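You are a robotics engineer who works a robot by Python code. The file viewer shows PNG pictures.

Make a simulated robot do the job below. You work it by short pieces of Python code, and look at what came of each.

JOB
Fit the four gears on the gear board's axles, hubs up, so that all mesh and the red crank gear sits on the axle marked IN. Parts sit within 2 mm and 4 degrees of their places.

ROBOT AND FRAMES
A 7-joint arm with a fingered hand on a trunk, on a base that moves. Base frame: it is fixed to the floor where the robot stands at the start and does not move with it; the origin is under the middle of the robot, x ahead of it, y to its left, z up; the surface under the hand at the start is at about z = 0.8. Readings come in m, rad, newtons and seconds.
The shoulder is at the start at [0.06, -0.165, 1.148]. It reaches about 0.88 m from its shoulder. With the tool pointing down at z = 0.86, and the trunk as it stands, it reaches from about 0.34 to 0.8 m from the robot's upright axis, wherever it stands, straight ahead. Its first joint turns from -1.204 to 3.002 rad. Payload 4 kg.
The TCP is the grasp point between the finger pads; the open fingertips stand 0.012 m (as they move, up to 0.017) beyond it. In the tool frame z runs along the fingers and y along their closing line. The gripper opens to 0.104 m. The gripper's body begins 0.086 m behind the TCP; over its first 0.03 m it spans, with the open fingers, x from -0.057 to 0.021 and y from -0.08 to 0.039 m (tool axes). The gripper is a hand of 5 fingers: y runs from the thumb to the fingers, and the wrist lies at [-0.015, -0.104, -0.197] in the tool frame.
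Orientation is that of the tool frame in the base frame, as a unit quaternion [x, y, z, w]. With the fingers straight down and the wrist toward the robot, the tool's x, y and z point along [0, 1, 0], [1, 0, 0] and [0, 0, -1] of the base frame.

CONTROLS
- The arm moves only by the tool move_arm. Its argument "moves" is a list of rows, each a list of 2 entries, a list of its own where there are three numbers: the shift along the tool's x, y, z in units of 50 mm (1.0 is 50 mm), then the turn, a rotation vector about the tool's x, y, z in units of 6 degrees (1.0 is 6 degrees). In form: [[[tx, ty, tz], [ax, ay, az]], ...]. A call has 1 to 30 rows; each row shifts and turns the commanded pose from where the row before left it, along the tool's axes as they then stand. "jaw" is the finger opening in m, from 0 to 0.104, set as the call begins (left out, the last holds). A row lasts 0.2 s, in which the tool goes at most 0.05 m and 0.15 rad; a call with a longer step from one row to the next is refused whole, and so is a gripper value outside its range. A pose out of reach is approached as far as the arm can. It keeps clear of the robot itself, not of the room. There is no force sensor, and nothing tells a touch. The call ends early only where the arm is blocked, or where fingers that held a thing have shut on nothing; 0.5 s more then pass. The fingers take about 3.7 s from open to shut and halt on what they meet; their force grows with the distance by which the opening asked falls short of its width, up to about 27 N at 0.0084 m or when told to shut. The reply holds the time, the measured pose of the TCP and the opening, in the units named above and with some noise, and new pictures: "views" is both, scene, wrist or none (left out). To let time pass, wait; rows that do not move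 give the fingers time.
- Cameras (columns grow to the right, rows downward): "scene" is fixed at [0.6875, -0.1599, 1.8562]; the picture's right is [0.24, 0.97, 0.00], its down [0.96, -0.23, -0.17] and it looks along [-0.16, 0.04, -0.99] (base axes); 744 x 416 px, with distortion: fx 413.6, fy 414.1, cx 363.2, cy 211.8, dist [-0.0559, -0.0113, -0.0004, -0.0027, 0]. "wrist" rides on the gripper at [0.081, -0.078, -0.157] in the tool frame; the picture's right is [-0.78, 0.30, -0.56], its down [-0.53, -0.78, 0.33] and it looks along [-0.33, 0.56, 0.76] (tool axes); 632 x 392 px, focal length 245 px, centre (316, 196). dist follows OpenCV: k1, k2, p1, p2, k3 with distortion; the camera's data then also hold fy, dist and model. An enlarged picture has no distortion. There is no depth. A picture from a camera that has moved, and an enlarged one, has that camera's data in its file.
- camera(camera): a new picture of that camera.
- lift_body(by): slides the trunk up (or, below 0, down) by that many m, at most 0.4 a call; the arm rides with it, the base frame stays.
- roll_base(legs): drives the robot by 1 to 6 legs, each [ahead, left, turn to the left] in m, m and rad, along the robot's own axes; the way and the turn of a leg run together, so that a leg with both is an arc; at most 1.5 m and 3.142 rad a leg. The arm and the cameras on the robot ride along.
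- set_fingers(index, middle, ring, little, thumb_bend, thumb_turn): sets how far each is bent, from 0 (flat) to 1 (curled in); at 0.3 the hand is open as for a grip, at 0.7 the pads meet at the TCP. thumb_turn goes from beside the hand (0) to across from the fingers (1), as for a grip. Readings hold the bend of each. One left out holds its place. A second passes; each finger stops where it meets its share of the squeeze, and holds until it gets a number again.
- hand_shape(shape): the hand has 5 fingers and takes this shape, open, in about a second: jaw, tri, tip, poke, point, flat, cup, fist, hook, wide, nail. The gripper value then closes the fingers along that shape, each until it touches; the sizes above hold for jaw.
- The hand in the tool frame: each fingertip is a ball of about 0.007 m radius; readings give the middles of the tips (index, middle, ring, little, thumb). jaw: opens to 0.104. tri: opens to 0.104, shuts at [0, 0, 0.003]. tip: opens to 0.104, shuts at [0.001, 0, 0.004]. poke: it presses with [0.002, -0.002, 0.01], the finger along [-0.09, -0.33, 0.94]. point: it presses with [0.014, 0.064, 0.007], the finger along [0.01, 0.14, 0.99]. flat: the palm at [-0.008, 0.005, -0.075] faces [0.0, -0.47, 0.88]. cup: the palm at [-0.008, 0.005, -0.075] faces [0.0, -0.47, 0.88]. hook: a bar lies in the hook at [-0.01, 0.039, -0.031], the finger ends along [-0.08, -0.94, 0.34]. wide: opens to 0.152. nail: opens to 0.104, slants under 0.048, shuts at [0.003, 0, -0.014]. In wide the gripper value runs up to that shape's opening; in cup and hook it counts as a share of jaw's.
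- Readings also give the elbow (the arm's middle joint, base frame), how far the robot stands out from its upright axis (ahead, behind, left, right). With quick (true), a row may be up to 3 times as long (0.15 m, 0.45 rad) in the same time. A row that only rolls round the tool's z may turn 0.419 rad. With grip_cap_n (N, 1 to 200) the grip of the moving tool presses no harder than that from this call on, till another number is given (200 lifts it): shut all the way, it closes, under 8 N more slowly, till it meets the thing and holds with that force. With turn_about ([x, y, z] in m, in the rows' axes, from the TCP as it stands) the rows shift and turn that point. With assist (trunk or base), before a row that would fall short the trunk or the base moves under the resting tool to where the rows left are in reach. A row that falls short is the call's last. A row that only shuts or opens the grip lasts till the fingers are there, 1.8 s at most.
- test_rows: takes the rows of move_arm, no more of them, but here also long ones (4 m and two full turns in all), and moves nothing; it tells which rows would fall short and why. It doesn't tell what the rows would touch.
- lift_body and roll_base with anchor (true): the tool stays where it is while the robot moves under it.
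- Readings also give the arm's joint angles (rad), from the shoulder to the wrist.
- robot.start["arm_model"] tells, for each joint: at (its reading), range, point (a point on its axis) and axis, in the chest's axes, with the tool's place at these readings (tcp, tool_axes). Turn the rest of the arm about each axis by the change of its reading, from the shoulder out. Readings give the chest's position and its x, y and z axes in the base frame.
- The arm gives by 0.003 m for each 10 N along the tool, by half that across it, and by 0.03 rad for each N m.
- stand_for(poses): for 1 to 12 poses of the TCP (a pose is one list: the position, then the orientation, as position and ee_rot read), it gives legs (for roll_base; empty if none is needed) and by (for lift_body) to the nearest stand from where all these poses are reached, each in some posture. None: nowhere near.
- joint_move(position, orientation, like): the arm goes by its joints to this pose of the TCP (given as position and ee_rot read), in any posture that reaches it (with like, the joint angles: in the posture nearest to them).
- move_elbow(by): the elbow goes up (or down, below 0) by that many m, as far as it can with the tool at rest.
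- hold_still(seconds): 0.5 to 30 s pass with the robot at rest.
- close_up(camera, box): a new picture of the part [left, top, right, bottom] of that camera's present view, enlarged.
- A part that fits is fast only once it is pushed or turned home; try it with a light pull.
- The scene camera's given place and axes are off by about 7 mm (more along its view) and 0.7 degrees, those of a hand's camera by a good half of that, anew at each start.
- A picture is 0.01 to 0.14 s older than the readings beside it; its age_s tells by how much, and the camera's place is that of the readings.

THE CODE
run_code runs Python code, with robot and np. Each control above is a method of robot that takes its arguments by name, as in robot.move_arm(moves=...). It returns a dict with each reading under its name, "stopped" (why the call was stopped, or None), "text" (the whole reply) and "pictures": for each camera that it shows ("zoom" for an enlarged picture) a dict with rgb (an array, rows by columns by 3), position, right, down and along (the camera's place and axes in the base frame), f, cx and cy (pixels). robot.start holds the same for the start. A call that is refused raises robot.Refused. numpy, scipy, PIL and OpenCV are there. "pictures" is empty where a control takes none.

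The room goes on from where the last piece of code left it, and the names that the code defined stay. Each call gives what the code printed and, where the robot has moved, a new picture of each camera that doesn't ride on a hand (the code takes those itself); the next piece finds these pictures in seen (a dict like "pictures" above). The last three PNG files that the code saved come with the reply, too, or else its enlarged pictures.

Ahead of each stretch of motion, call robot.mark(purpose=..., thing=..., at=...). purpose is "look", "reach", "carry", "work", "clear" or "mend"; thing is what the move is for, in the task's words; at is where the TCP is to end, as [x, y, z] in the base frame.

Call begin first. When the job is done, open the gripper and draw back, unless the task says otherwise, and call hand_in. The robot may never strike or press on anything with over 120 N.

Request:
begin()

```text
The code runs in /workdir/runs/start0.
t: 0.0
position: [0.6248, -0.0415, 1.0792]
ee_rot: [0.707, 0.707, 0.0, -0.001]
opening: 0.1038
shape: jaw
bend: [0.3, 0.3, 0.3, 0.3, 0.3, 0.97]
fingertips: [[0.0064, 0.0578, 0.0028], [-0.0122, 0.0599, 0.0044], [-0.028, 0.0589, 0.0002], [-0.0427, 0.057, -0.0194], [0.0, -0.0587, 0.0025]]
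joint angles: [1.419, 0.421, -0.951, 1.606, 0.848, -1.763, 0.88]
elbow: [0.3763, -0.29, 1.111]
trunk travel left (down, up): [-0.643, 0.267]
robot x, y, heading: [-0.0011, 0.0027, 0.001]
stands out: [0.701, 0.24, 0.24, 0.37]
chest position: [0.0029, -0.0021, 1.1476]
chest axes: [[1.0, 0.0, -0.0032], [0.0, 1.0, 0.0019], [0.0032, -0.0019, 1.0]]
at 0 s; pictures: scene
```

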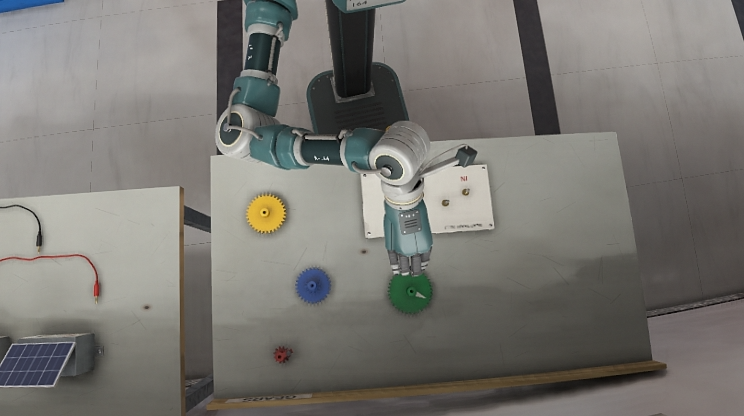

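```python
import json
from PIL import Image
s=robot.start
for k,v in s.items():
    if k not in('pictures',): print(k, v)
p=s['pictures']['scene']
print({k:v for k,v in p.items() if k!='rgb'})
r=robot.close_up(camera='scene',box=[350,140,510,250]); z1=r['pictures']['zoom']; print({k:v for k,v in z1.items() if k!='rgb'}, z1['rgb'].shape)
Image.fromarray(z1['rgb']).save('z1.png')
r=robot.close_up(camera='scene',box=[220,180,460,380]); z2=r['pictures']['zoom']
Image.fromarray(z2['rgb']).save('z2.png')
r=robot.camera(camera='wrist'); w0=r['pictures']['wrist']; print({k:v for k,v in w0.items() if k!='rgb'})
Image.fromarray(w0['rgb']).save('w0.png')
```

```text
stopped None
text t: 0.0
position: [0.6248, -0.0415, 1.0792]
ee_rot: [0.707, 0.707, 0.0, -0.001]
opening: 0.1038
shape: jaw
bend: [0.3, 0.3, 0.3, 0.3, 0.3, 0.97]
fingertips: [[0.0064, 0.0578, 0.0028], [-0.0122, 0.0599, 0.0044], [-0.028, 0.0589, 0.0002], [-0.0427, 0.057, -0.0194], [0.0, -0.0587, 0.0025]]
joint angles: [1.419, 0.421, -0.951, 1.606, 0.848, -1.763, 0.88]
elbow: [0.3763, -0.29, 1.111]
trunk travel left (down, up): [-0.643, 0.267]
robot x, y, heading: [-0.0011, 0.0027, 0.001]
stands out: [0.701, 0.24, 0.24, 0.37]
chest position: [0.0029, -0.0021, 1.1476]
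chest axes: [[1.0, 0.0, -0.0032], [0.0, 1.0, 0.0019], [0.0032, -0.0019, 1.0]]
t 0.0
position [0.6248, -0.0415, 1.0792]
ee_rot [0.707, 0.707, 0.0, -0.001]
opening 0.1038
shape jaw
bend [0.3, 0.3, 0.3, 0.3, 0.3, 0.97]
fingertips [[0.0064, 0.0578, 0.0028], [-0.0122, 0.0599, 0.0044], [-0.028, 0.0589, 0.0002], [-0.0427, 0.057, -0.0194], [0.0, -0.0587, 0.0025]]
joint angles [1.419, 0.421, -0.951, 1.606, 0.848, -1.763, 0.88]
elbow [0.3763, -0.29, 1.111]
trunk travel left (down, up) [-0.643, 0.267]
robot x, y, heading [-0.0011, 0.0027, 0.001]
stands out [0.701, 0.24, 0.24, 0.37]
chest position [0.0029, -0.0021, 1.1476]
chest axes [[1.0, 0.0, -0.0032], [0.0, 1.0, 0.0019], [0.0032, -0.0019, 1.0]]
arm_model {'at': [1.4186, 0.42115, -0.9512, 1.6064, 0.84893, -1.76191, 0.88017], 'range': [[-1.15192, 2.96706], [-0.40143, 2.56563], [-2.56563, 2.56563], [0.03491, 2.51327], [-2.86234, 2.86234], [-2.00713, 2.00713], [-3.00197, 3.00197]], 'point': [[0.0564, -0.0929, 0.0003], [0.0564, -0.1629, 0.0004], [0.1484, -0.2046, -0.0133], [0.3715, -0.2871, -0.0349], [0.4291, -0.2171, 0.0168], [0.5124, -0.0521, 0.1317], [0.5457, -0.0523, 0.0879]], 'axis': [[0.0, -1.0, 0.0019], [-0.1484, -0.0018, -0.9889], [0.9025, -0.409, -0.1347], [-0.1139, -0.5284, 0.8413], [0.383, 0.758, 0.5279], [0.6128, -0.6361, 0.4689], [0.6059, -0.0027, -0.7955]], 'slides': [False, False, False, False, False, False, False], 'tcp': [0.6179, -0.0378, -0.0651], 'tool_axes': [[0.0007, 1.0, -0.0029], [1.0, -0.0007, 0.0051], [0.0051, -0.0029, -1.0]]}
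{'position': array([ 0.6875, -0.1599,  1.8562]), 'right': array([0.2369, 0.9715, 0.    ]), 'down': array([ 0.9579, -0.2336, -0.1668]), 'along': array([-0.162 ,  0.0395, -0.986 ]), 'f': 413.6, 'cx': 363.2, 'cy': 211.8, 'fy': 414.1, 'dist': array([-0.0559, -0.0113, -0.0004, -0.0027,  0.    ]), 'model': 'radial', 'age_s': 0.043}
{'position': array([ 0.6875, -0.1599,  1.8562]), 'right': array([0.2369, 0.9715, 0.    ]), 'down': array([ 0.9579, -0.2336, -0.1668]), 'along': array([-0.162 ,  0.0395, -0.986 ]), 'f': 1552.9, 'cx': 117.7, 'cy': 271.9, 'age_s': 0.043} (417, 744, 3)
{'position': array([0.5484, 0.039 , 1.236 ]), 'right': array([ 0.2974, -0.776 ,  0.5563]), 'down': array([-0.7778, -0.5348, -0.3301]), 'along': array([ 0.5537, -0.3344, -0.7626]), 'f': 245.2, 'cx': 316.0, 'cy': 196.0, 'age_s': 0.026}
at 0 s; pictures: z1.png, z2.png, w0.png
```

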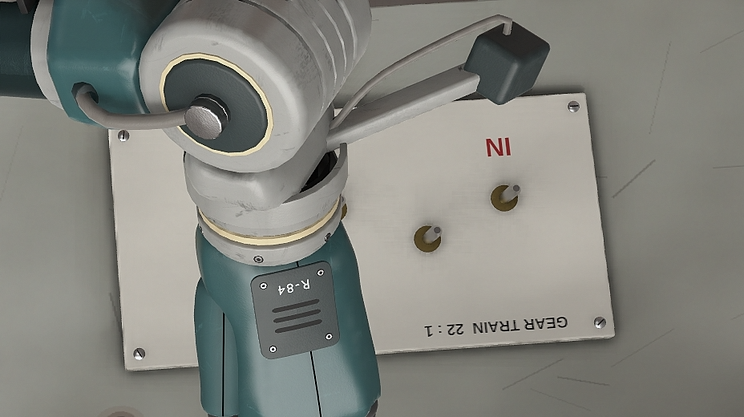

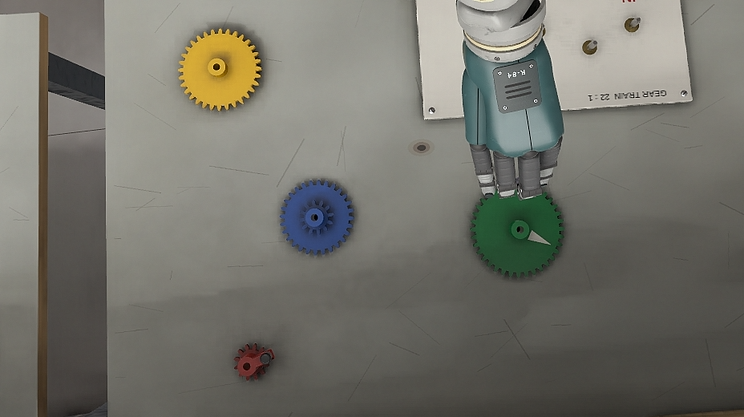

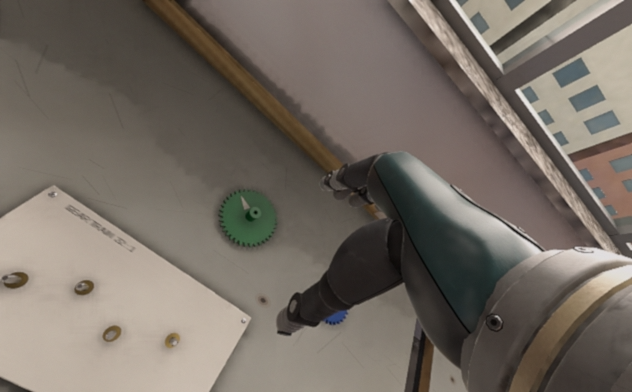

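```python
def meta(p): return {k:v for k,v in p.items() if k!='rgb'}
def zoom(cam,cx,cy,w,name=None,h=None):
    h=h or w*(416/744 if cam=='scene' else 392/632)
    r=robot.close_up(camera=cam,box=[cx-w/2,cy-h/2,cx+w/2,cy+h/2]); z=r['pictures']['zoom']
    if name: Image.fromarray(z['rgb']).save(name)
    return z
Z={}
Z['y']=zoom('scene',267,213,60,h=60)
Z['b']=zoom('scene',313,285,60,h=60)
Z['g']=zoom('scene',410,292,60,h=60)
Z['r']=zoom('scene',283,354,60,h=60)
for k in Z: print(k,Z[k]['rgb'].shape,meta(Z[k]))
im=np.vstack([np.hstack([Z['y']['rgb'][:400,:400],Z['b']['rgb'][:400,:400]]),np.hstack([Z['g']['rgb'][:400,:400],Z['r']['rgb'][:400,:400]])])
Image.fromarray(im).resize((1400,1400),Image.LANCZOS).save('g.png')
```

```text
y (417, 744, 3) {'position': array([ 0.6875, -0.1599,  1.8562]), 'right': array([0.2369, 0.9715, 0.    ]), 'down': array([ 0.9579, -0.2336, -0.1668]), 'along': array([-0.162 ,  0.0395, -0.986 ]), 'f': 2865.3, 'cx': 1039.7, 'cy': 200.0, 'age_s': 0.043}
b (417, 744, 3) {'position': array([ 0.6875, -0.1599,  1.8562]), 'right': array([0.2369, 0.9715, 0.    ]), 'down': array([ 0.9579, -0.2336, -0.1668]), 'along': array([-0.162 ,  0.0395, -0.986 ]), 'f': 2856.5, 'cx': 719.6, 'cy': -298.4, 'age_s': 0.043}
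g (417, 744, 3) {'position': array([ 0.6875, -0.1599,  1.8562]), 'right': array([0.2369, 0.9715, 0.    ]), 'down': array([ 0.9579, -0.2336, -0.1668]), 'along': array([-0.162 ,  0.0395, -0.986 ]), 'f': 2843.5, 'cx': 47.7, 'cy': -345.3, 'age_s': 0.043}
r (417, 744, 3) {'position': array([ 0.6875, -0.1599,  1.8562]), 'right': array([0.2369, 0.9715, 0.    ]), 'down': array([ 0.9579, -0.2336, -0.1668]), 'along': array([-0.162 ,  0.0395, -0.986 ]), 'f': 2788.2, 'cx': 917.0, 'cy': -759.3, 'age_s': 0.043}
at 0 s; pictures: g.png
```

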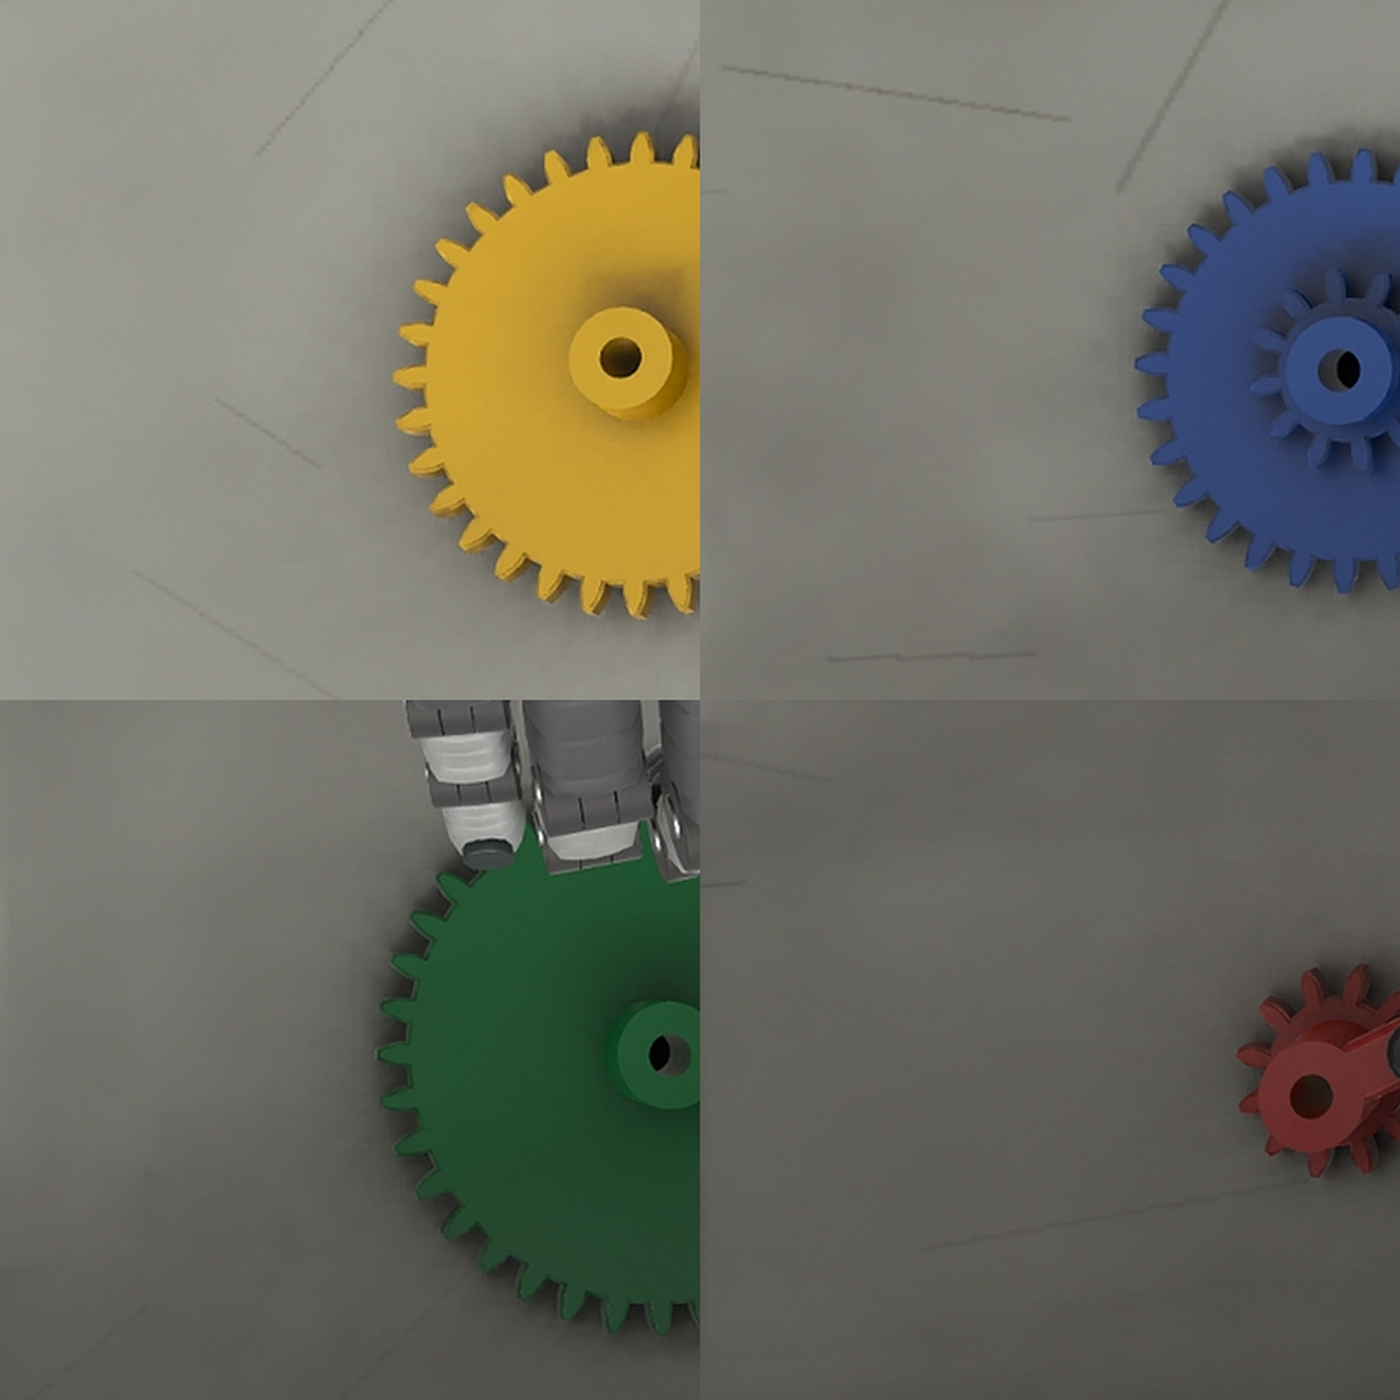

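```python
def gam(a,g=0.6): return (255*(a/255.)**g).astype(np.uint8)
c=lambda k: Z[k]['rgb'][:,164:580][:416]
im=np.vstack([np.hstack([c('y'),gam(c('b'))]),np.hstack([gam(c('g')),gam(c('r'))])])
Image.fromarray(im).resize((1664,1664),Image.LANCZOS).save('g.png')
W={}
W['ax']=zoom('wrist',100,305,200); print(meta(W['ax']),W['ax']['rgb'].shape)
Image.fromarray(W['ax']['rgb']).resize((1264,784),Image.LANCZOS).save('wax.png')
W['g']=zoom('wrist',248,217,110)
Image.fromarray(gam(W['g']['rgb'])).resize((1264,784),Image.LANCZOS).save('wg.png')
```

```text
{'position': array([0.5484, 0.039 , 1.236 ]), 'right': array([ 0.2974, -0.776 ,  0.5563]), 'down': array([-0.7778, -0.5348, -0.3301]), 'along': array([ 0.5537, -0.3344, -0.7626]), 'f': 774.8, 'cx': 998.6, 'cy': -148.4, 'age_s': 0.026} (392, 632, 3)
at 0 s; pictures: g.png, wax.png, wg.png
```

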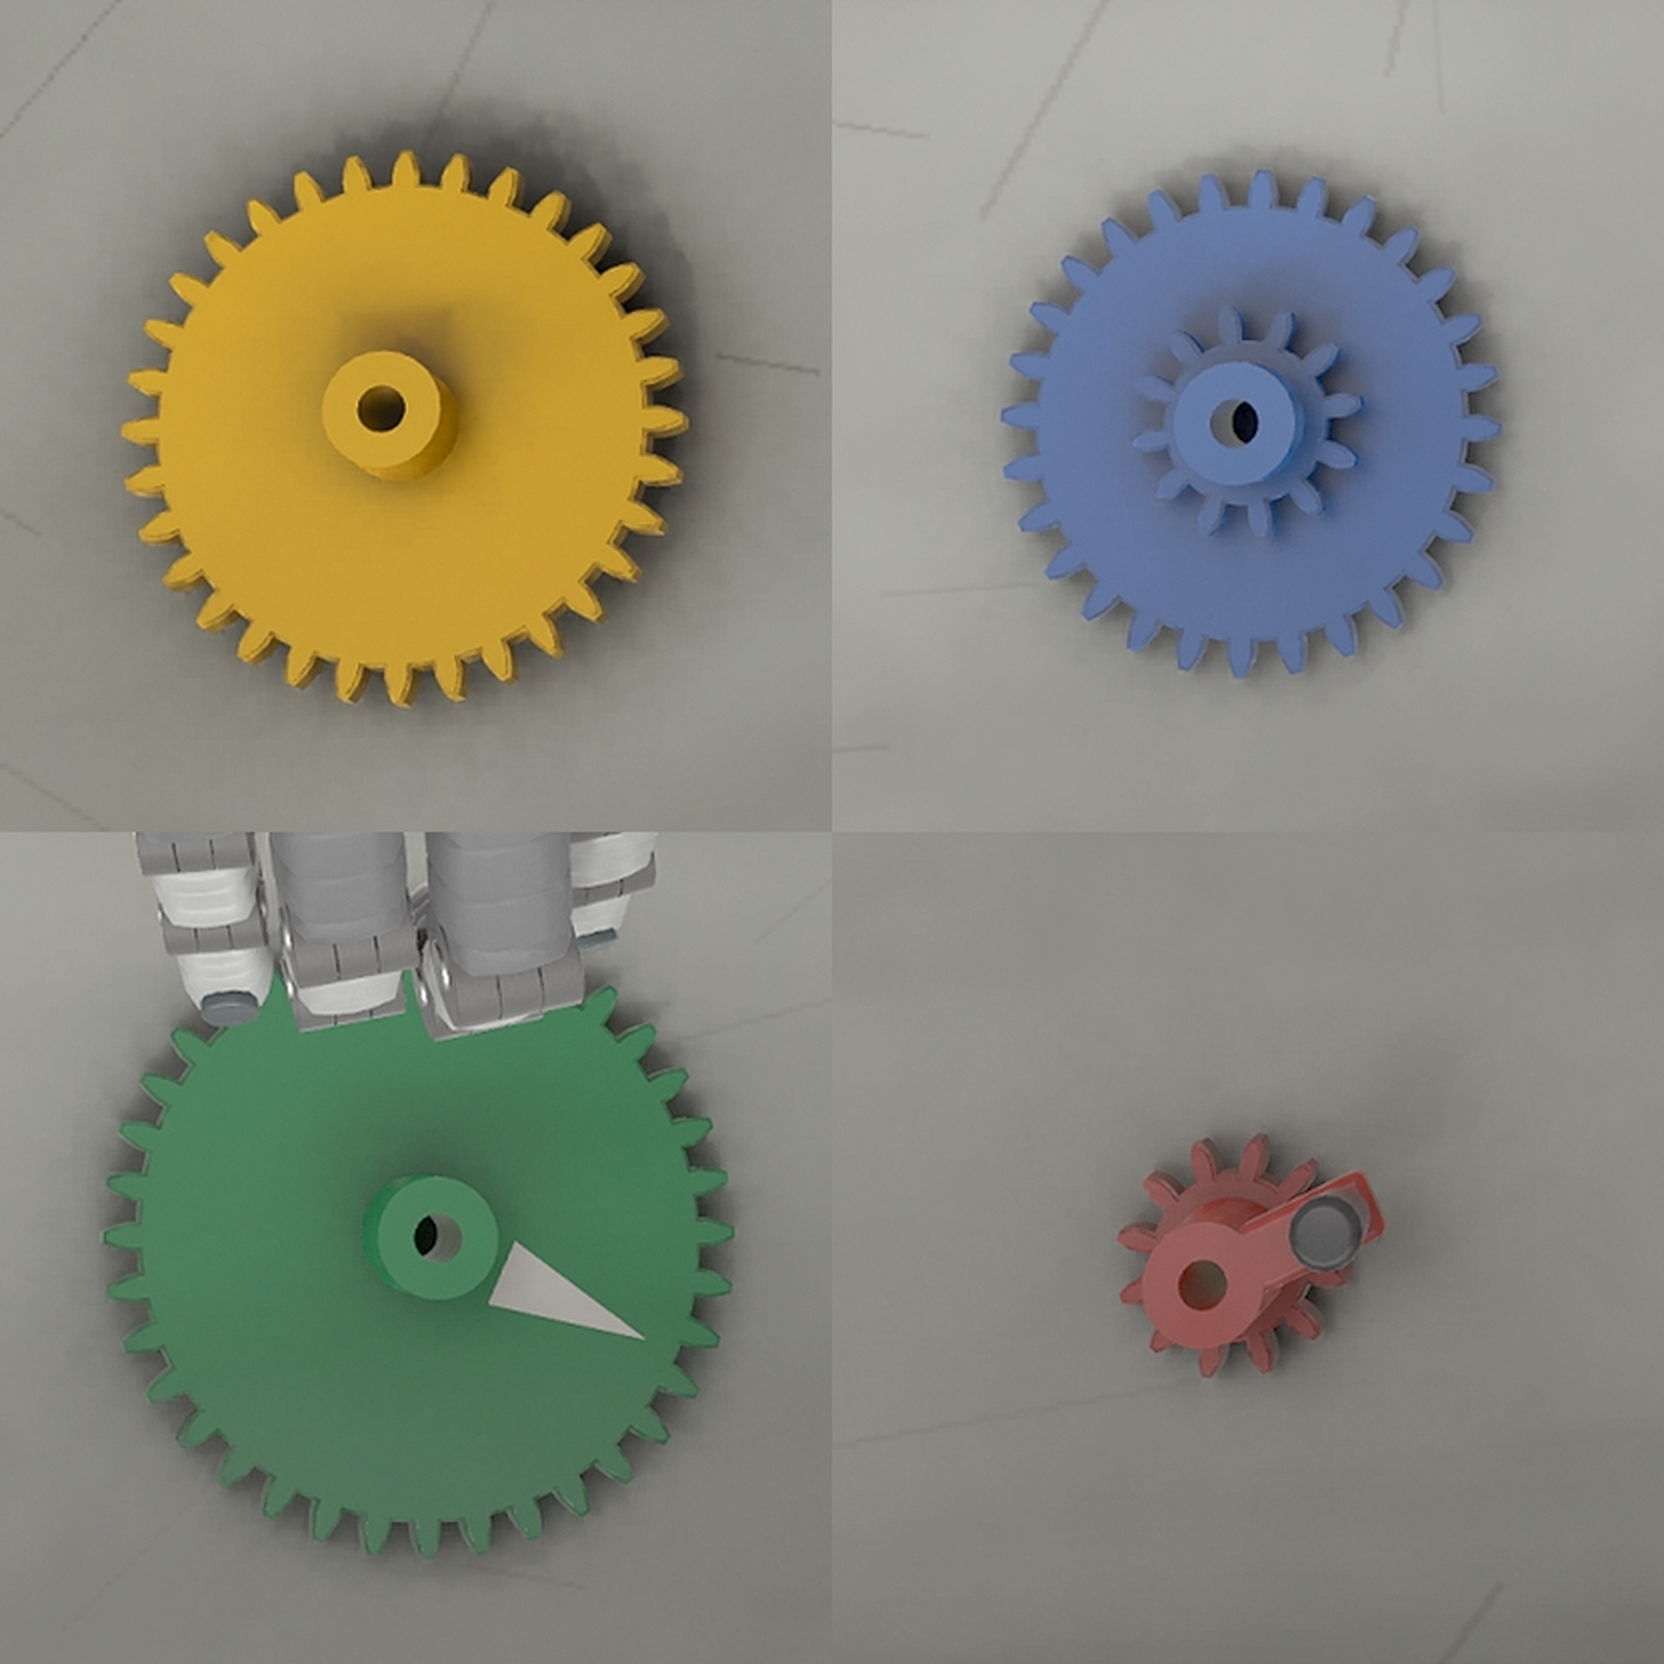

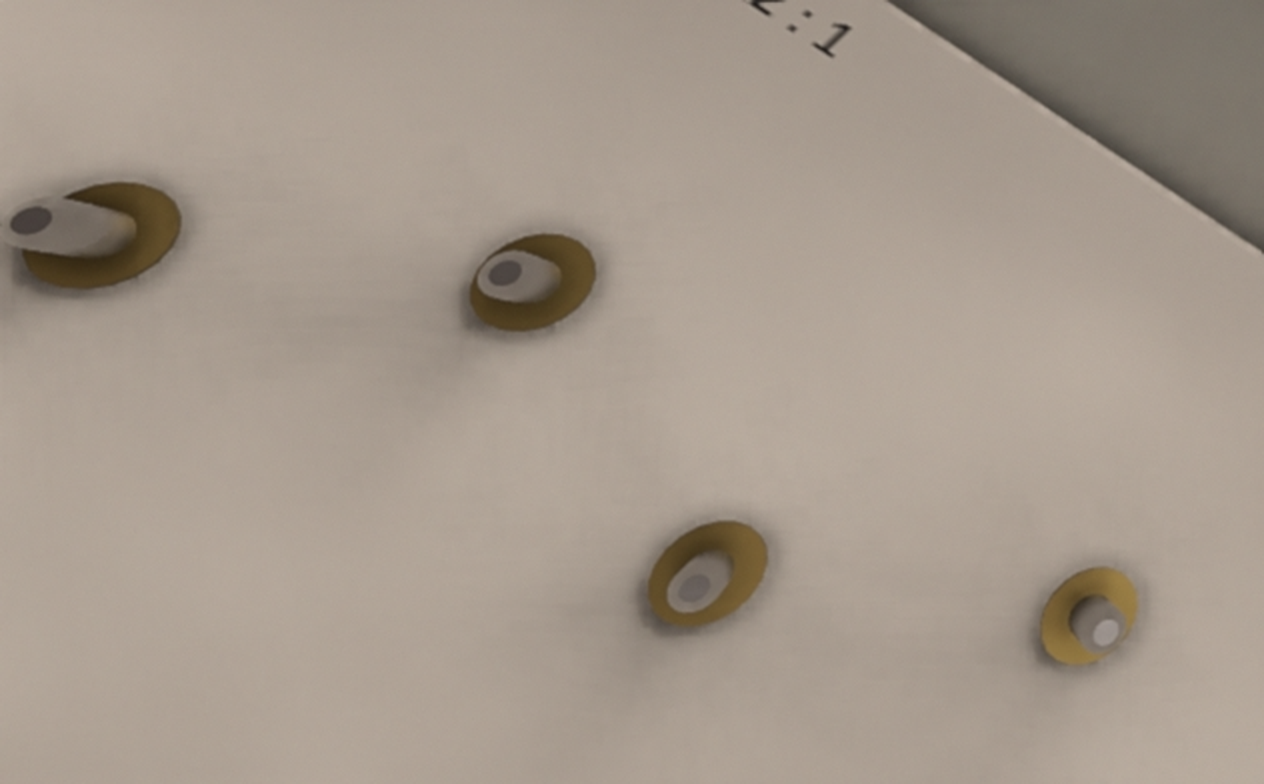

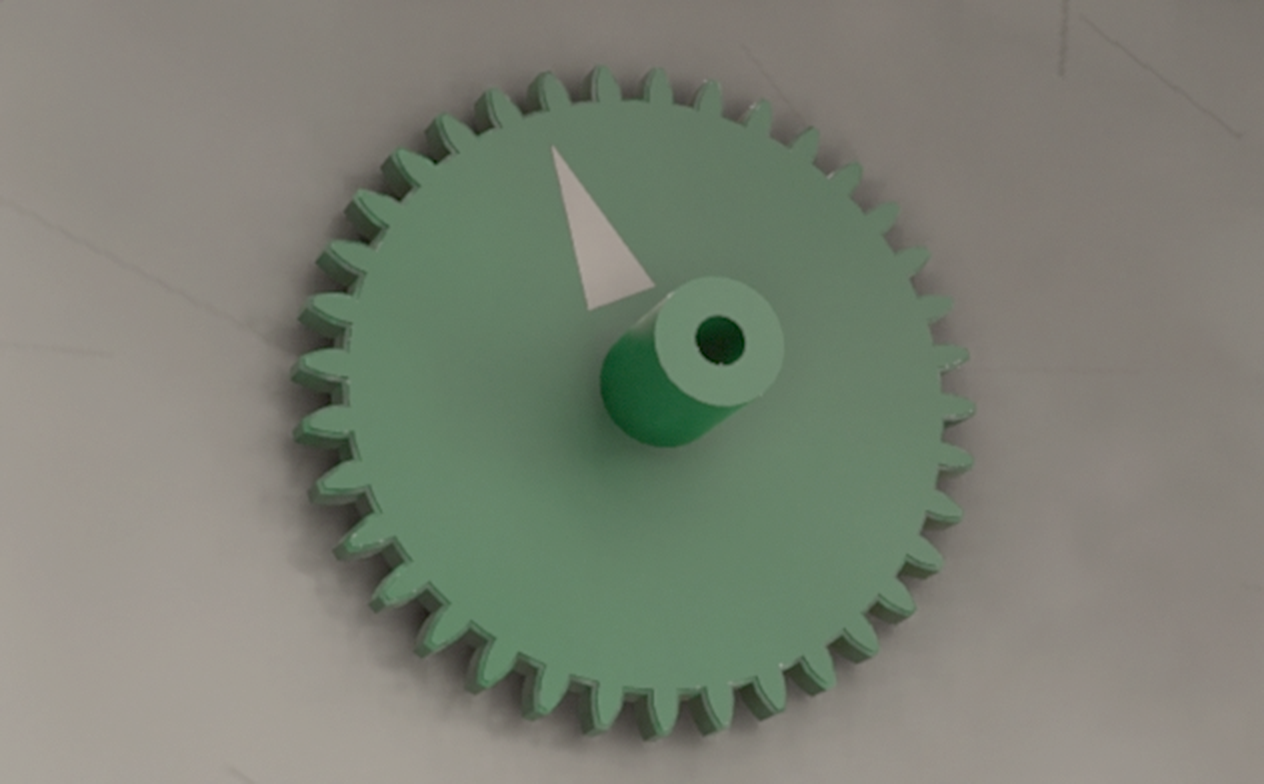

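```python
import cv2
from scipy.spatial.transform import Rotation as Rot
from scipy import ndimage as ndi, optimize as opt
def ray(p,u,v):
    d=np.array(p['right'])*(u-p['cx'])/p['f']+np.array(p['down'])*(v-p['cy'])/p['f']+np.array(p['along'])
    return np.array(p['position']),d/np.linalg.norm(d)
def onz(p,u,v,z):
    o,d=ray(p,u,v); return o+d*(z-o[2])/d[2]
def tri(rs):
    A=np.zeros((3,3));b=np.zeros(3)
    for o,d in rs:
        M=np.eye(3)-np.outer(d,d);A+=M;b+=M@o
    X=np.linalg.solve(A,b)
    return X,[round(float(np.linalg.norm(np.cross(X-o,d))),4) for o,d in rs]
np.set_printoptions(precision=4,suppress=True,linewidth=160)
print('IN top',tri([ray(z1,517,188),ray(W['ax'],31/2,220/2)]))
print('IN base',tri([ray(z1,504,198),ray(W['ax'],102/2,235/2)]))
print('2 top',tri([ray(z1,437,230),ray(W['ax'],505/2,273/2)]))
print('2 base',tri([ray(z1,427,239),ray(W['ax'],533/2,282/2)]))
print('g top',tri([ray(Z['g'],164+438/2,(1238-832)/2),ray(W['g'],720/2,340/2)]))
print('g tri tip',tri([ray(Z['g'],164+646/2,(1339-832)/2),ray(W['g'],552/2,145/2)]))
zb=tri([ray(z1,427,239),ray(W['ax'],533/2,282/2)])[0][2]
A=[onz(W['ax'],u/2,v/2,zb) for u,v in[(102,235),(533,282),(708,573),(1090,616)]]
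print(np.array(A),[np.linalg.norm(A[i+1]-A[i]) for i in range(3)])
def mask(rgb,k):
    a=rgb.astype(float);R,G,B=a[...,0],a[...,1],a[...,2];s=R+G+B+10
    return {'y':(R+G-2*B)/s>0.25,'b':(B-R)/s>0.1,'g':(2*G-R-B)/s>0.2,'r':(R-G)/s>0.12}[k]
for k,cc in [('y',(405,425)),('b',(1251-832,423)),('g',(418,1238-832)),('r',(1235-832,1255-832))]:
    m=mask(Z[k]['rgb'],k).astype(float)
    u0,v0=164+cc[0]/2,cc[1]/2
    th=np.linspace(0,2*np.pi,1440,endpoint=False);rr=np.arange(0,175,.25)
    P=ndi.map_coordinates(m,[v0-.5+np.outer(np.sin(th),rr),u0-.5+np.outer(np.cos(th),rr)],order=1).sum(1)*.25
    F=np.abs(np.fft.rfft(P));F[:8]=0
    X=onz(Z[k],u0,v0,0.81);dep=(X-Z[k]['position'])@Z[k]['along']
    print(k,F.argmax(),X,np.percentile(P,[25,97])*dep/Z[k]['f'])
```

```text
IN top (array([0.5269, 0.1591, 0.8289]), [0.0015, 0.0015])
IN base (array([0.5261, 0.16  , 0.7922]), [0.0019, 0.0019])
2 top (array([0.5418, 0.1007, 0.8206]), [0.0019, 0.0019])
2 base (array([0.5415, 0.101 , 0.7856]), [0.002, 0.002])
g top (array([ 0.7414, -0.0456,  0.8157]), [0.0036, 0.0036])
g tri tip (array([ 0.769 , -0.0101,  0.7891]), [0.0035, 0.0035])
[[ 0.5261  0.1638  0.7856]
 [ 0.5427  0.1025  0.7856]
 [ 0.5068  0.0425  0.7856]
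 [ 0.5208 -0.0295  0.7856]] [np.float64(0.06345904693957055), np.float64(0.06993469209695169), np.float64(0.0733811116399402)]
y 32 [ 0.4612 -0.3611  0.81  ] [0.0467 0.053 ]
b 28 [ 0.6672 -0.2834  0.81  ] [0.0391 0.0459]
g 36 [ 0.7387 -0.0514  0.81  ] [0.0453 0.057 ]
r 12 [ 0.8124 -0.3944  0.81  ] [0.0156 0.0222]
at 0 s; pictures: none, as the robot has not moved
```

```python
for i in range(5):
    r=robot.camera(camera='wrist'); p=r['pictures']['wrist']
    print([ (k,r[k]) for k in r if k in('t','position','ee_rot')],p['position'],p['right'],p['along'])
print(r['text'], r.keys())
def Rdown(yaw):  # yaw in deg about base z
    return Rot.from_euler('z',yaw,degrees=True).as_matrix()@np.array([[0,1,0],[1,0,0],[0,0,-1.]]).T
def pose(p,yaw): return list(map(float,p))+list(map(float,Rot.from_matrix(Rdown(yaw)).as_quat()))
for nm,p in [('g',(0.739,-0.051,0.825)),('b',(0.667,-0.283,0.825)),('y',(0.461,-0.361,0.825)),('r',(0.812,-0.394,0.825)),('a1',(0.526,0.157,0.84)),('a2',(0.543,0.1,0.84)),('a3',(0.508,0.042,0.84)),('a4',(0.522,-0.026,0.84))]:
    out=[]
    for yaw in (-90,-60,-30,0,30,60,90):
        r=robot.stand_for(poses=[pose(p,yaw)])
        out.append((yaw,r.get('legs'),r.get('by')))
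    print(nm,out)
```

```text
[] [0.5484 0.039  1.236 ] [ 0.2974 -0.776   0.5563] [ 0.5537 -0.3344 -0.7626]
[] [0.5484 0.039  1.236 ] [ 0.2974 -0.776   0.5563] [ 0.5537 -0.3344 -0.7626]
[] [0.5484 0.039  1.236 ] [ 0.2974 -0.776   0.5563] [ 0.5537 -0.3344 -0.7626]
[] [0.5484 0.039  1.236 ] [ 0.2974 -0.776   0.5563] [ 0.5537 -0.3344 -0.7626]
[] [0.5484 0.039  1.236 ] [ 0.2974 -0.776   0.5563] [ 0.5537 -0.3344 -0.7626]
taken dict_keys(['stopped', 'text', 'taken', 'pictures'])
g [(-90, [[0.225, 0.0, 0.0]], 0.0), (-60, [[0.15, 0.0, 0.0]], 0.0), (-30, [[0.075, 0.075, 0.0]], 0.0), (0, [[0.075, 0.0, 0.0]], 0.0), (30, [[0.075, 0.0, 0.0]], -0.1), (60, [[0.15, 0.0, 0.0]], 0.0), (90, [[0.225, 0.0, 0.0]], 0.0)]
b [(-90, [[0.075, 0.0, 0.0]], 0.0), (-60, [[0.075, 0.0, 0.0]], 0.0), (-30, [], 0.0), (0, [], -0.1), (30, [[0.075, 0.0, 0.0]], 0.0), (60, [[0.075, -0.075, 0.0]], 0.0), (90, [[0.15, -0.075, 0.0]], 0.0)]
y [(-90, [], 0.0), (-60, [], 0.0), (-30, [], 0.0), (0, [], 0.0), (30, [], 0.0), (60, [], 0.0), (90, [], 0.0)]
r [(-90, [[0.225, -0.075, 0.0]], 0.0), (-60, [[0.225, 0.0, 0.0]], 0.0), (-30, [[0.15, -0.075, 0.0]], 0.0), (0, [[0.15, -0.15, 0.0]], 0.0), (30, [[0.225, -0.075, 0.0]], 0.0), (60, [[0.3, -0.075, 0.0]], 0.0), (90, [[0.3, -0.075, 0.0]], -0.1)]
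a1 [(-90, [[0.075, 0.075, 0.0]], 0.0), (-60, [[0.0, 0.075, 0.0]], 0.0), (-30, [], 0.0), (0, [], 0.0), (30, [], 0.0), (60, [], 0.0), (90, [], -0.1)]
a2 [(-90, [[0.075, 0.075, 0.0]], 0.0), (-60, [[0.075, 0.0, 0.0]], 0.0), (-30, [], 0.0), (0, [], 0.0), (30, [], 0.0), (60, [], 0.0), (90, [], -0.1)]
a3 [(-90, [[0.075, 0.0, 0.0]], 0.0), (-60, [], 0.0), (-30, [], 0.0), (0, [], 0.0), (30, [], 0.0), (60, [], 0.0), (90, [], 0.0)]
a4 [(-90, [], 0.0), (-60, [], 0.0), (-30, [], 0.0), (0, [], 0.0), (30, [], 0.0), (60, [], 0.0), (90, [], 0.0)]
at 0 s; pictures: scene
```

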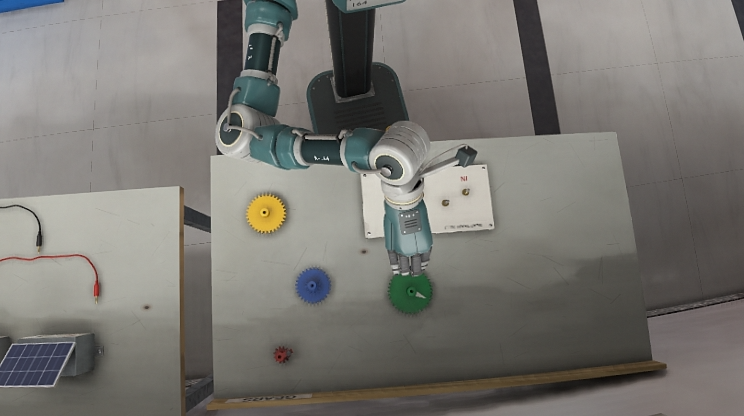

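```python
zb_=zoom('scene',380,110,360,'base.png')
Image.fromarray(gam(zb_['rgb'])).resize((1488,834),Image.LANCZOS).save('base.png')
S0=s['pictures']['scene']
def und(u,v):
    K=np.array([[S0['f'],0,S0['cx']],[0,S0['fy'],S0['cy']],[0,0,1]])
    x=cv2.undistortPoints(np.array([[[u,v]]],float),K,S0['dist'])[0,0]
    return x[0]*S0['f']+S0['cx'],x[1]*S0['f']+S0['cy']
for nm,uv,z in [('corner r',(211,156),.8),('corner l',(616,132),.8),('far r',(214,398),.8),('far l',(652,361),.8),('t2',(183,186),.8),('base back',(350,64),.25),('base r',(307,88),.25),('base l',(398,80),.25),('base r2',(316,130),.25),('base l2',(409,120),.25),('col',(355,100),.25)]:
    print(nm,onz(S0,*und(*uv),z))
am=s['arm_model']
def fk(q,full=False):
    T=np.eye(4);pts=[]
    for i in range(7):
        a=np.array(am['axis'][i]);a=a/np.linalg.norm(a);p=np.array(am['point'][i])
        pts.append(T[:3,:3]@p+T[:3,3])
        R=Rot.from_rotvec(a*(q[i]-am['at'][i])).as_matrix();M=np.eye(4);M[:3,:3]=R;M[:3,3]=p-R@p;T=T@M
    P=T[:3,:3]@np.array(am['tcp'])+T[:3,3];R=T[:3,:3]@np.array(am['tool_axes']).T
    return (P,R,pts) if full else (P,R)
lo,hi=np.array(am['range']).T
def ik(p,R,chest,q0=None,hd=0):
    q0=np.array(am['at']) if q0 is None else np.array(q0)
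    C=Rot.from_euler('z',hd).as_matrix()
    p=C.T@(np.array(p)-chest);R=C.T@R
    def f(q):
        P,Q=fk(q);return np.r_[P-p,0.3*Rot.from_matrix(Q@R.T).as_rotvec(),0.002*(q-q0)]
    r=opt.least_squares(f,np.clip(q0,lo+.06,hi-.06),bounds=(lo+.05,hi-.05))
    return r.x,np.linalg.norm(r.fun[:6])
for ch in [(0.003,0,1.148),(0.003,0,1.03),(0.1,0,1.148),(0.12,-0.05,1.148),(0.15,-0.1,1.148)]:
    print(ch)
    for nm,p,yaw in [('g',(0.739,-0.051,0.825),0),('b',(0.667,-0.283,0.825),0),('y',(0.461,-0.361,0.825),0),('r',(0.812,-0.394,0.825),-20),('a1',(0.526,0.157,0.84),0),('a4',(0.522,-0.026,0.84),0)]:
        q,e=ik(p,Rdown(yaw),np.array(ch));print('  ',nm,q,round(e,4),'elbow',fk(q,1)[2][3]+ch)
print(robot.stand_for(poses=[pose((0.812,-0.394,0.825),-20)])['text'])
```

```text
corner r [ 0.2713 -0.4761  0.8   ]
corner l [0.463 0.615 0.8  ]
far r [ 0.8767 -0.5813  0.8   ]
far l [1.0649 0.5099 0.8   ]
t2 [ 0.3344 -0.5631  0.8   ]
base back [-0.2036  0.0007  0.25  ]
base r [-0.14   -0.1989  0.25  ]
base l [-0.0853  0.1792  0.25  ]
base r2 [ 0.0493 -0.2024  0.25  ]
base l2 [0.0971 0.1781 0.25  ]
col [-0.0402 -0.0171  0.25  ]
(0.003, 0, 1.148)
   g [ 1.1396  0.279  -1.1128  1.0124  0.6445 -1.0995  0.717 ] 0.0 elbow [ 0.3649 -0.2395  1.0189]
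   b [ 0.9492  0.8416 -0.9615  1.3729  0.8804 -1.0148  0.4759] 0.0 elbow [ 0.2605 -0.4057  1.0198]
   y [ 0.967   1.5457 -1.3692  2.0143  0.909  -0.6899  0.7865] 0.0 elbow [ 0.0848 -0.5023  1.1365]
   r [ 1.3274  0.353  -0.9214  0.1233  0.8982 -0.7257  0.1407] 0.0283 elbow [ 0.3774 -0.2656  1.0832]
   a1 [ 1.0485  0.0697 -1.3225  1.6109  0.4114 -1.641   1.3327] 0.0 elbow [ 0.3575 -0.1676  0.9838]
   a4 [ 0.9336  0.5807 -1.1779  1.986   0.4858 -1.5487  1.1908] 0.0 elbow [ 0.3011 -0.3343  0.9806]
(0.003, 0, 1.03)
   g [ 1.2943  0.3006 -1.0498  1.1025  0.7292 -1.3113  0.6777] 0.0 elbow [ 0.3797 -0.2472  0.9512]
   b [ 1.1079  0.8603 -0.8714  1.4484  0.9573 -1.2664  0.4365] 0.0 elbow [ 0.2742 -0.4108  0.9389]
   y [ 0.2019  0.7728  0.3467  2.0917  0.8473 -1.7317  0.14  ] 0.0001 elbow [ 0.1264 -0.4055  0.8011]
   r [ 1.5106  0.36   -0.9181  0.1247  0.8677 -0.9173  0.1146] 0.0177 elbow [ 0.3833 -0.2678  1.0243]
   a1 [ 1.2428  0.0379 -1.2023  1.6673  0.5903 -1.825   1.2985] 0.0 elbow [ 0.3843 -0.1573  0.9286]
   a4 [ 1.1329  0.5469 -1.0457  2.0455  0.7092 -1.772   1.1537] 0.0 elbow [ 0.3351 -0.3252  0.9138]
(0.1, 0, 1.148)
   g [ 1.014   0.4857 -1.1311  1.5304  0.564  -1.2938  0.9474] 0.0 elbow [ 0.4238 -0.3059  0.9935]
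   b [ 0.8625  1.118  -1.0523  1.7822  0.8457 -0.9874  0.7356] 0.0 elbow [ 0.2879 -0.4612  1.05  ]
   y [ 1.0642  1.8057 -1.6215  2.2596  0.7242 -0.5812  0.9232] 0.0001 elbow [ 0.1036 -0.4981  1.177 ]
   r [ 1.0566  0.7518 -0.9391  0.9598  0.8127 -0.9911  0.5344] 0.0 elbow [ 0.3884 -0.3835  1.0323]
   a1 [ 0.9761  0.0744 -1.4     1.8908  0.3565 -1.8567  1.4963] 0.0 elbow [ 0.4409 -0.1689  0.9614]
   a4 [ 0.8534  0.6399 -1.2459  2.2923  0.4002 -1.7226  1.3554] 0.0 elbow [ 0.3752 -0.3511  0.9676]
(0.12, -0.05, 1.148)
   g [ 1.0199  0.4003 -1.1745  1.5607  0.5125 -1.3674  1.0424] 0.0 elbow [ 0.4538 -0.3287  0.9885]
   b [ 0.8506  1.0722 -1.0673  1.9067  0.7374 -1.089   0.8833] 0.0 elbow [ 0.3168 -0.5033  1.0393]
   y [ 1.0323  1.7748 -1.6383  2.411   0.5121 -0.7064  1.1539] 0.0001 elbow [ 0.1332 -0.5498  1.1731]
   r [ 1.0087  0.787  -0.9685  1.1858  0.7369 -1.077   0.7277] 0.0 elbow [ 0.3958 -0.4423  1.025 ]
   a1 [ 0.9867 -0.0749 -1.4452  1.7853  0.3499 -1.8838  1.5518] 0.0 elbow [ 0.4599 -0.168   0.9652]
   a4 [ 0.8753  0.4716 -1.3216  2.2667  0.353  -1.8431  1.4361] 0.0 elbow [ 0.4194 -0.3505  0.9536]
(0.15, -0.1, 1.148)
   g [ 1.0195  0.3128 -1.2238  1.6039  0.4633 -1.4546  1.1455] 0.0 elbow [ 0.4909 -0.35    0.9828]
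   b [ 0.833   1.0187 -1.0909  2.0416  0.6334 -1.2126  1.0258] 0.0 elbow [ 0.3561 -0.5433  1.0262]
   y [ 0.9723  1.7063 -1.6473  2.4633  0.4059 -0.7622  1.2748] 0.0283 elbow [ 0.1839 -0.6024  1.1625]
   r [ 0.9633  0.816  -0.9933  1.4069  0.6664 -1.1768  0.905 ] 0.0 elbow [ 0.4143 -0.4993  1.0186]
   a1 [ 0.9871 -0.2309 -1.4951  1.6744  0.3469 -1.9095  1.6143] 0.0 elbow [ 0.4801 -0.1661  0.9705]
   a4 [ 0.9009  0.2981 -1.417   2.2336  0.3256 -1.9571  1.545 ] 0.0 elbow [ 0.4682 -0.3443  0.9465]
legs: [[0.15, -0.075, 0.0]]
by: 0.0
at 0 s; pictures: scene, base.png
```

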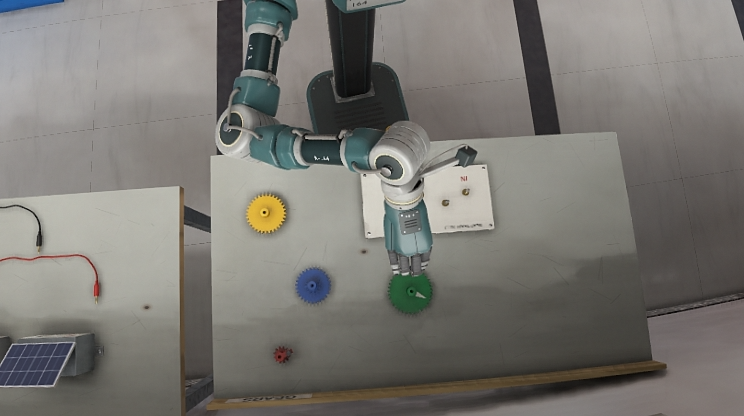

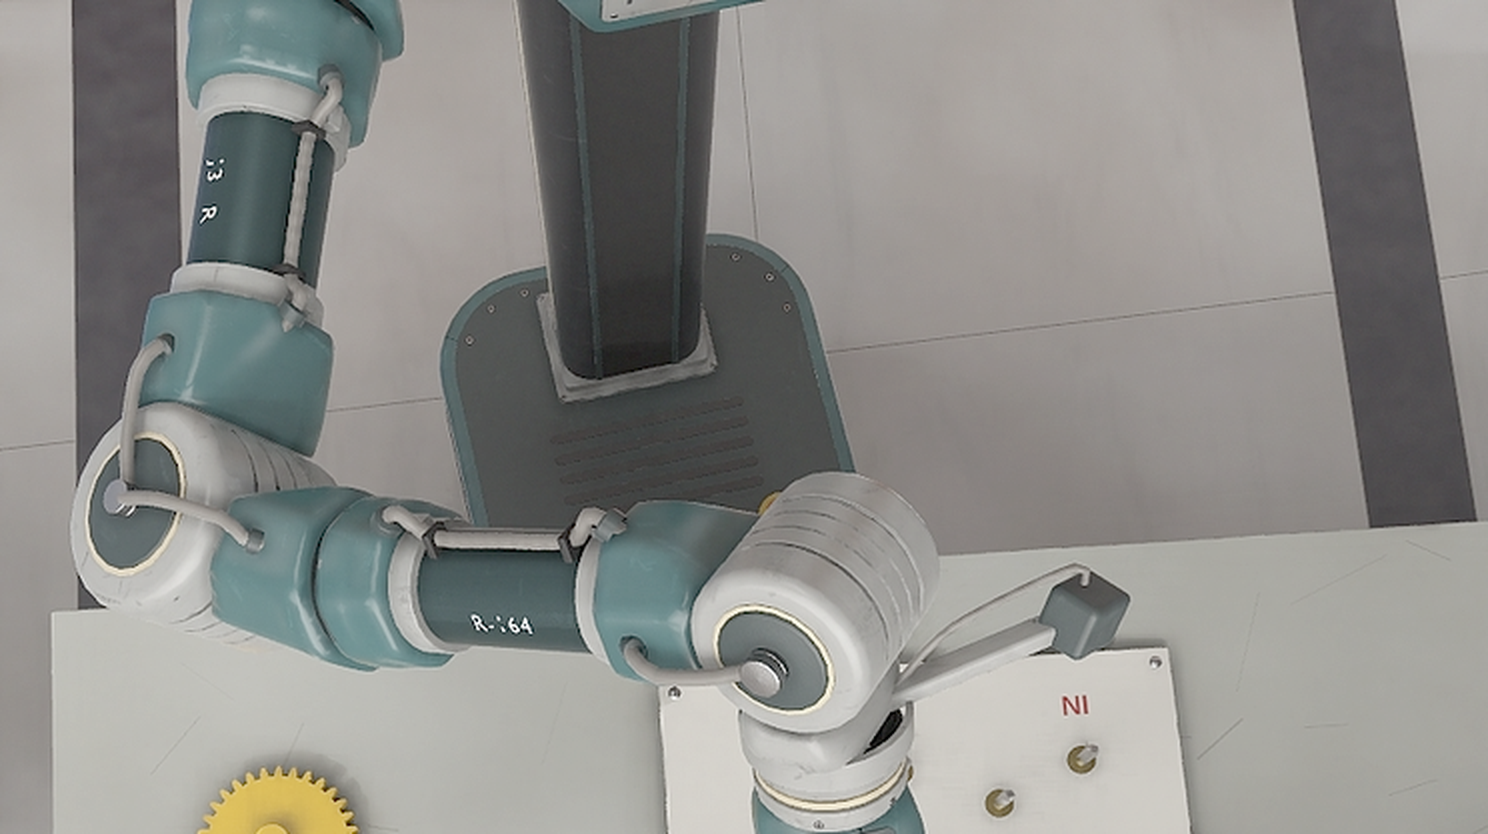

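```python
P0=np.array(s['position']);R0=Rot.from_quat(s['ee_rot']).as_matrix()
def row(Pa,Ra,Pb,Rb):
    return [list(map(float,Ra.T@(Pb-Pa)/0.05)),list(map(float,np.degrees(Rot.from_matrix(Ra.T@Rb).as_rotvec())/6))]
for sh in [(0.08,0,0),(0.09,-0.02,0)]:
    print('shift',sh)
    for nm,p,yaw in [('g',(0.739,-0.051,0.825),0),('b',(0.667,-0.283,0.825),-15),('y',(0.461,-0.361,0.825),-15),('r',(0.812,-0.394,0.825),-20),('r',(0.812,-0.394,0.825),10),('r',(0.812,-0.394,0.825),30),('a1',(0.526,0.157,0.84),0),('a1',(0.526,0.157,0.84),-45),('a1',(0.526,0.157,0.9),20),('a3',(0.508,0.042,0.9),0),('a4',(0.522,-0.026,0.9),0)]:
        r=robot.test_rows(moves=[row(P0,R0,np.array(p)-sh,Rdown(yaw))]);print('  ',nm,yaw,r['text'].replace('\n',' | '))
```

```text
shift (0.08, 0, 0)
   g 0 every row is in reach | fingertips at the last pose, as now bent (base frame): [[0.716, -0.045, 0.822], [0.717, -0.062, 0.821], [0.717, -0.079, 0.825], [0.715, -0.094, 0.844], [0.599, -0.051, 0.823]]
   b -15 every row is in reach | fingertips at the last pose, as now bent (base frame): [[0.643, -0.292, 0.823], [0.64, -0.309, 0.822], [0.636, -0.325, 0.826], [0.63, -0.339, 0.845], [0.529, -0.267, 0.823]]
   y -15 every row is in reach | fingertips at the last pose, as now bent (base frame): [[0.437, -0.37, 0.822], [0.434, -0.386, 0.821], [0.43, -0.403, 0.825], [0.424, -0.417, 0.844], [0.323, -0.345, 0.823]]
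   r -20 every row is in reach | fingertips at the last pose, as now bent (base frame): [[0.787, -0.408, 0.823], [0.782, -0.424, 0.822], [0.777, -0.44, 0.826], [0.77, -0.454, 0.845], [0.675, -0.374, 0.824]]
   r 10 every row is in reach | fingertips at the last pose, as now bent (base frame): [[0.787, -0.378, 0.823], [0.791, -0.394, 0.822], [0.794, -0.411, 0.826], [0.794, -0.426, 0.845], [0.673, -0.404, 0.824]]
   r 30 would fall short: row 1 (row 1: the arm is stretched; short by 0.009 m and 0.017 rad; the last pose is in reach with the trunk moved by -0.05 m; with assist the robot looks for a place from which the rows are in reach) | fingertips at the last pose, as now bent (base frame): [[0.778, -0.36, 0.823], [0.787, -0.374, 0.822], [0.796, -0.389, 0.826], [0.802, -0.403, 0.845], [0.68, -0.423, 0.824]]
   a1 0 every row is in reach | fingertips at the last pose, as now bent (base frame): [[0.503, 0.164, 0.837], [0.504, 0.147, 0.836], [0.504, 0.13, 0.84], [0.502, 0.115, 0.859], [0.386, 0.158, 0.838]]
   a1 -45 every row is in reach | fingertips at the last pose, as now bent (base frame): [[0.49, 0.121, 0.837], [0.479, 0.108, 0.836], [0.467, 0.096, 0.84], [0.455, 0.087, 0.859], [0.403, 0.199, 0.838]]
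   a1 20 every row is in reach | fingertips at the last pose, as now bent (base frame): [[0.498, 0.183, 0.897], [0.504, 0.167, 0.896], [0.51, 0.151, 0.9], [0.513, 0.137, 0.919], [0.39, 0.137, 0.898]]
   a3 0 every row is in reach | fingertips at the last pose, as now bent (base frame): [[0.485, 0.049, 0.897], [0.486, 0.032, 0.896], [0.486, 0.015, 0.9], [0.484, 0.0, 0.919], [0.368, 0.043, 0.898]]
   a4 0 every row is in reach | fingertips at the last pose, as now bent (base frame): [[0.499, -0.019, 0.897], [0.5, -0.036, 0.896], [0.5, -0.053, 0.9], [0.498, -0.068, 0.919], [0.382, -0.025, 0.898]]
shift (0.09, -0.02, 0)
   g 0 every row is in reach | fingertips at the last pose, as now bent (base frame): [[0.706, -0.025, 0.822], [0.707, -0.042, 0.821], [0.707, -0.059, 0.825], [0.705, -0.074, 0.844], [0.589, -0.031, 0.823]]
   b -15 every row is in reach | fingertips at the last pose, as now bent (base frame): [[0.633, -0.272, 0.822], [0.63, -0.289, 0.822], [0.626, -0.305, 0.826], [0.62, -0.319, 0.845], [0.519, -0.247, 0.823]]
   y -15 every row is in reach | fingertips at the last pose, as now bent (base frame): [[0.427, -0.35, 0.822], [0.424, -0.366, 0.821], [0.42, -0.383, 0.825], [0.414, -0.397, 0.844], [0.313, -0.325, 0.823]]
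   r -20 every row is in reach | fingertips at the last pose, as now bent (base frame): [[0.777, -0.388, 0.823], [0.773, -0.404, 0.822], [0.767, -0.42, 0.826], [0.76, -0.434, 0.845], [0.665, -0.354, 0.824]]
   r 10 every row is in reach | fingertips at the last pose, as now bent (base frame): [[0.777, -0.358, 0.823], [0.781, -0.374, 0.822], [0.784, -0.391, 0.826], [0.784, -0.406, 0.845], [0.663, -0.384, 0.824]]
   r 30 every row is in reach | fingertips at the last pose, as now bent (base frame): [[0.768, -0.34, 0.823], [0.777, -0.354, 0.822], [0.786, -0.369, 0.826], [0.792, -0.383, 0.845], [0.67, -0.403, 0.824]]
   a1 0 every row is in reach | fingertips at the last pose, as now bent (base frame): [[0.493, 0.184, 0.837], [0.494, 0.167, 0.836], [0.494, 0.15, 0.84], [0.492, 0.135, 0.859], [0.376, 0.178, 0.837]]
   a1 -45 every row is in reach | fingertips at the last pose, as now bent (base frame): [[0.48, 0.141, 0.837], [0.469, 0.128, 0.836], [0.457, 0.116, 0.84], [0.445, 0.107, 0.859], [0.393, 0.219, 0.837]]
   a1 20 every row is in reach | fingertips at the last pose, as now bent (base frame): [[0.488, 0.203, 0.897], [0.494, 0.187, 0.896], [0.5, 0.171, 0.9], [0.503, 0.157, 0.919], [0.38, 0.157, 0.898]]
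   a3 0 every row is in reach | fingertips at the last pose, as now bent (base frame): [[0.475, 0.069, 0.897], [0.476, 0.052, 0.896], [0.476, 0.035, 0.9], [0.474, 0.02, 0.919], [0.358, 0.063, 0.898]]
   a4 0 every row is in reach | fingertips at the last pose, as now bent (base frame): [[0.489, 0.001, 0.897], [0.49, -0.016, 0.896], [0.49, -0.033, 0.9], [0.488, -0.048, 0.919], [0.372, -0.005, 0.898]]
at 0 s; pictures: scene
```

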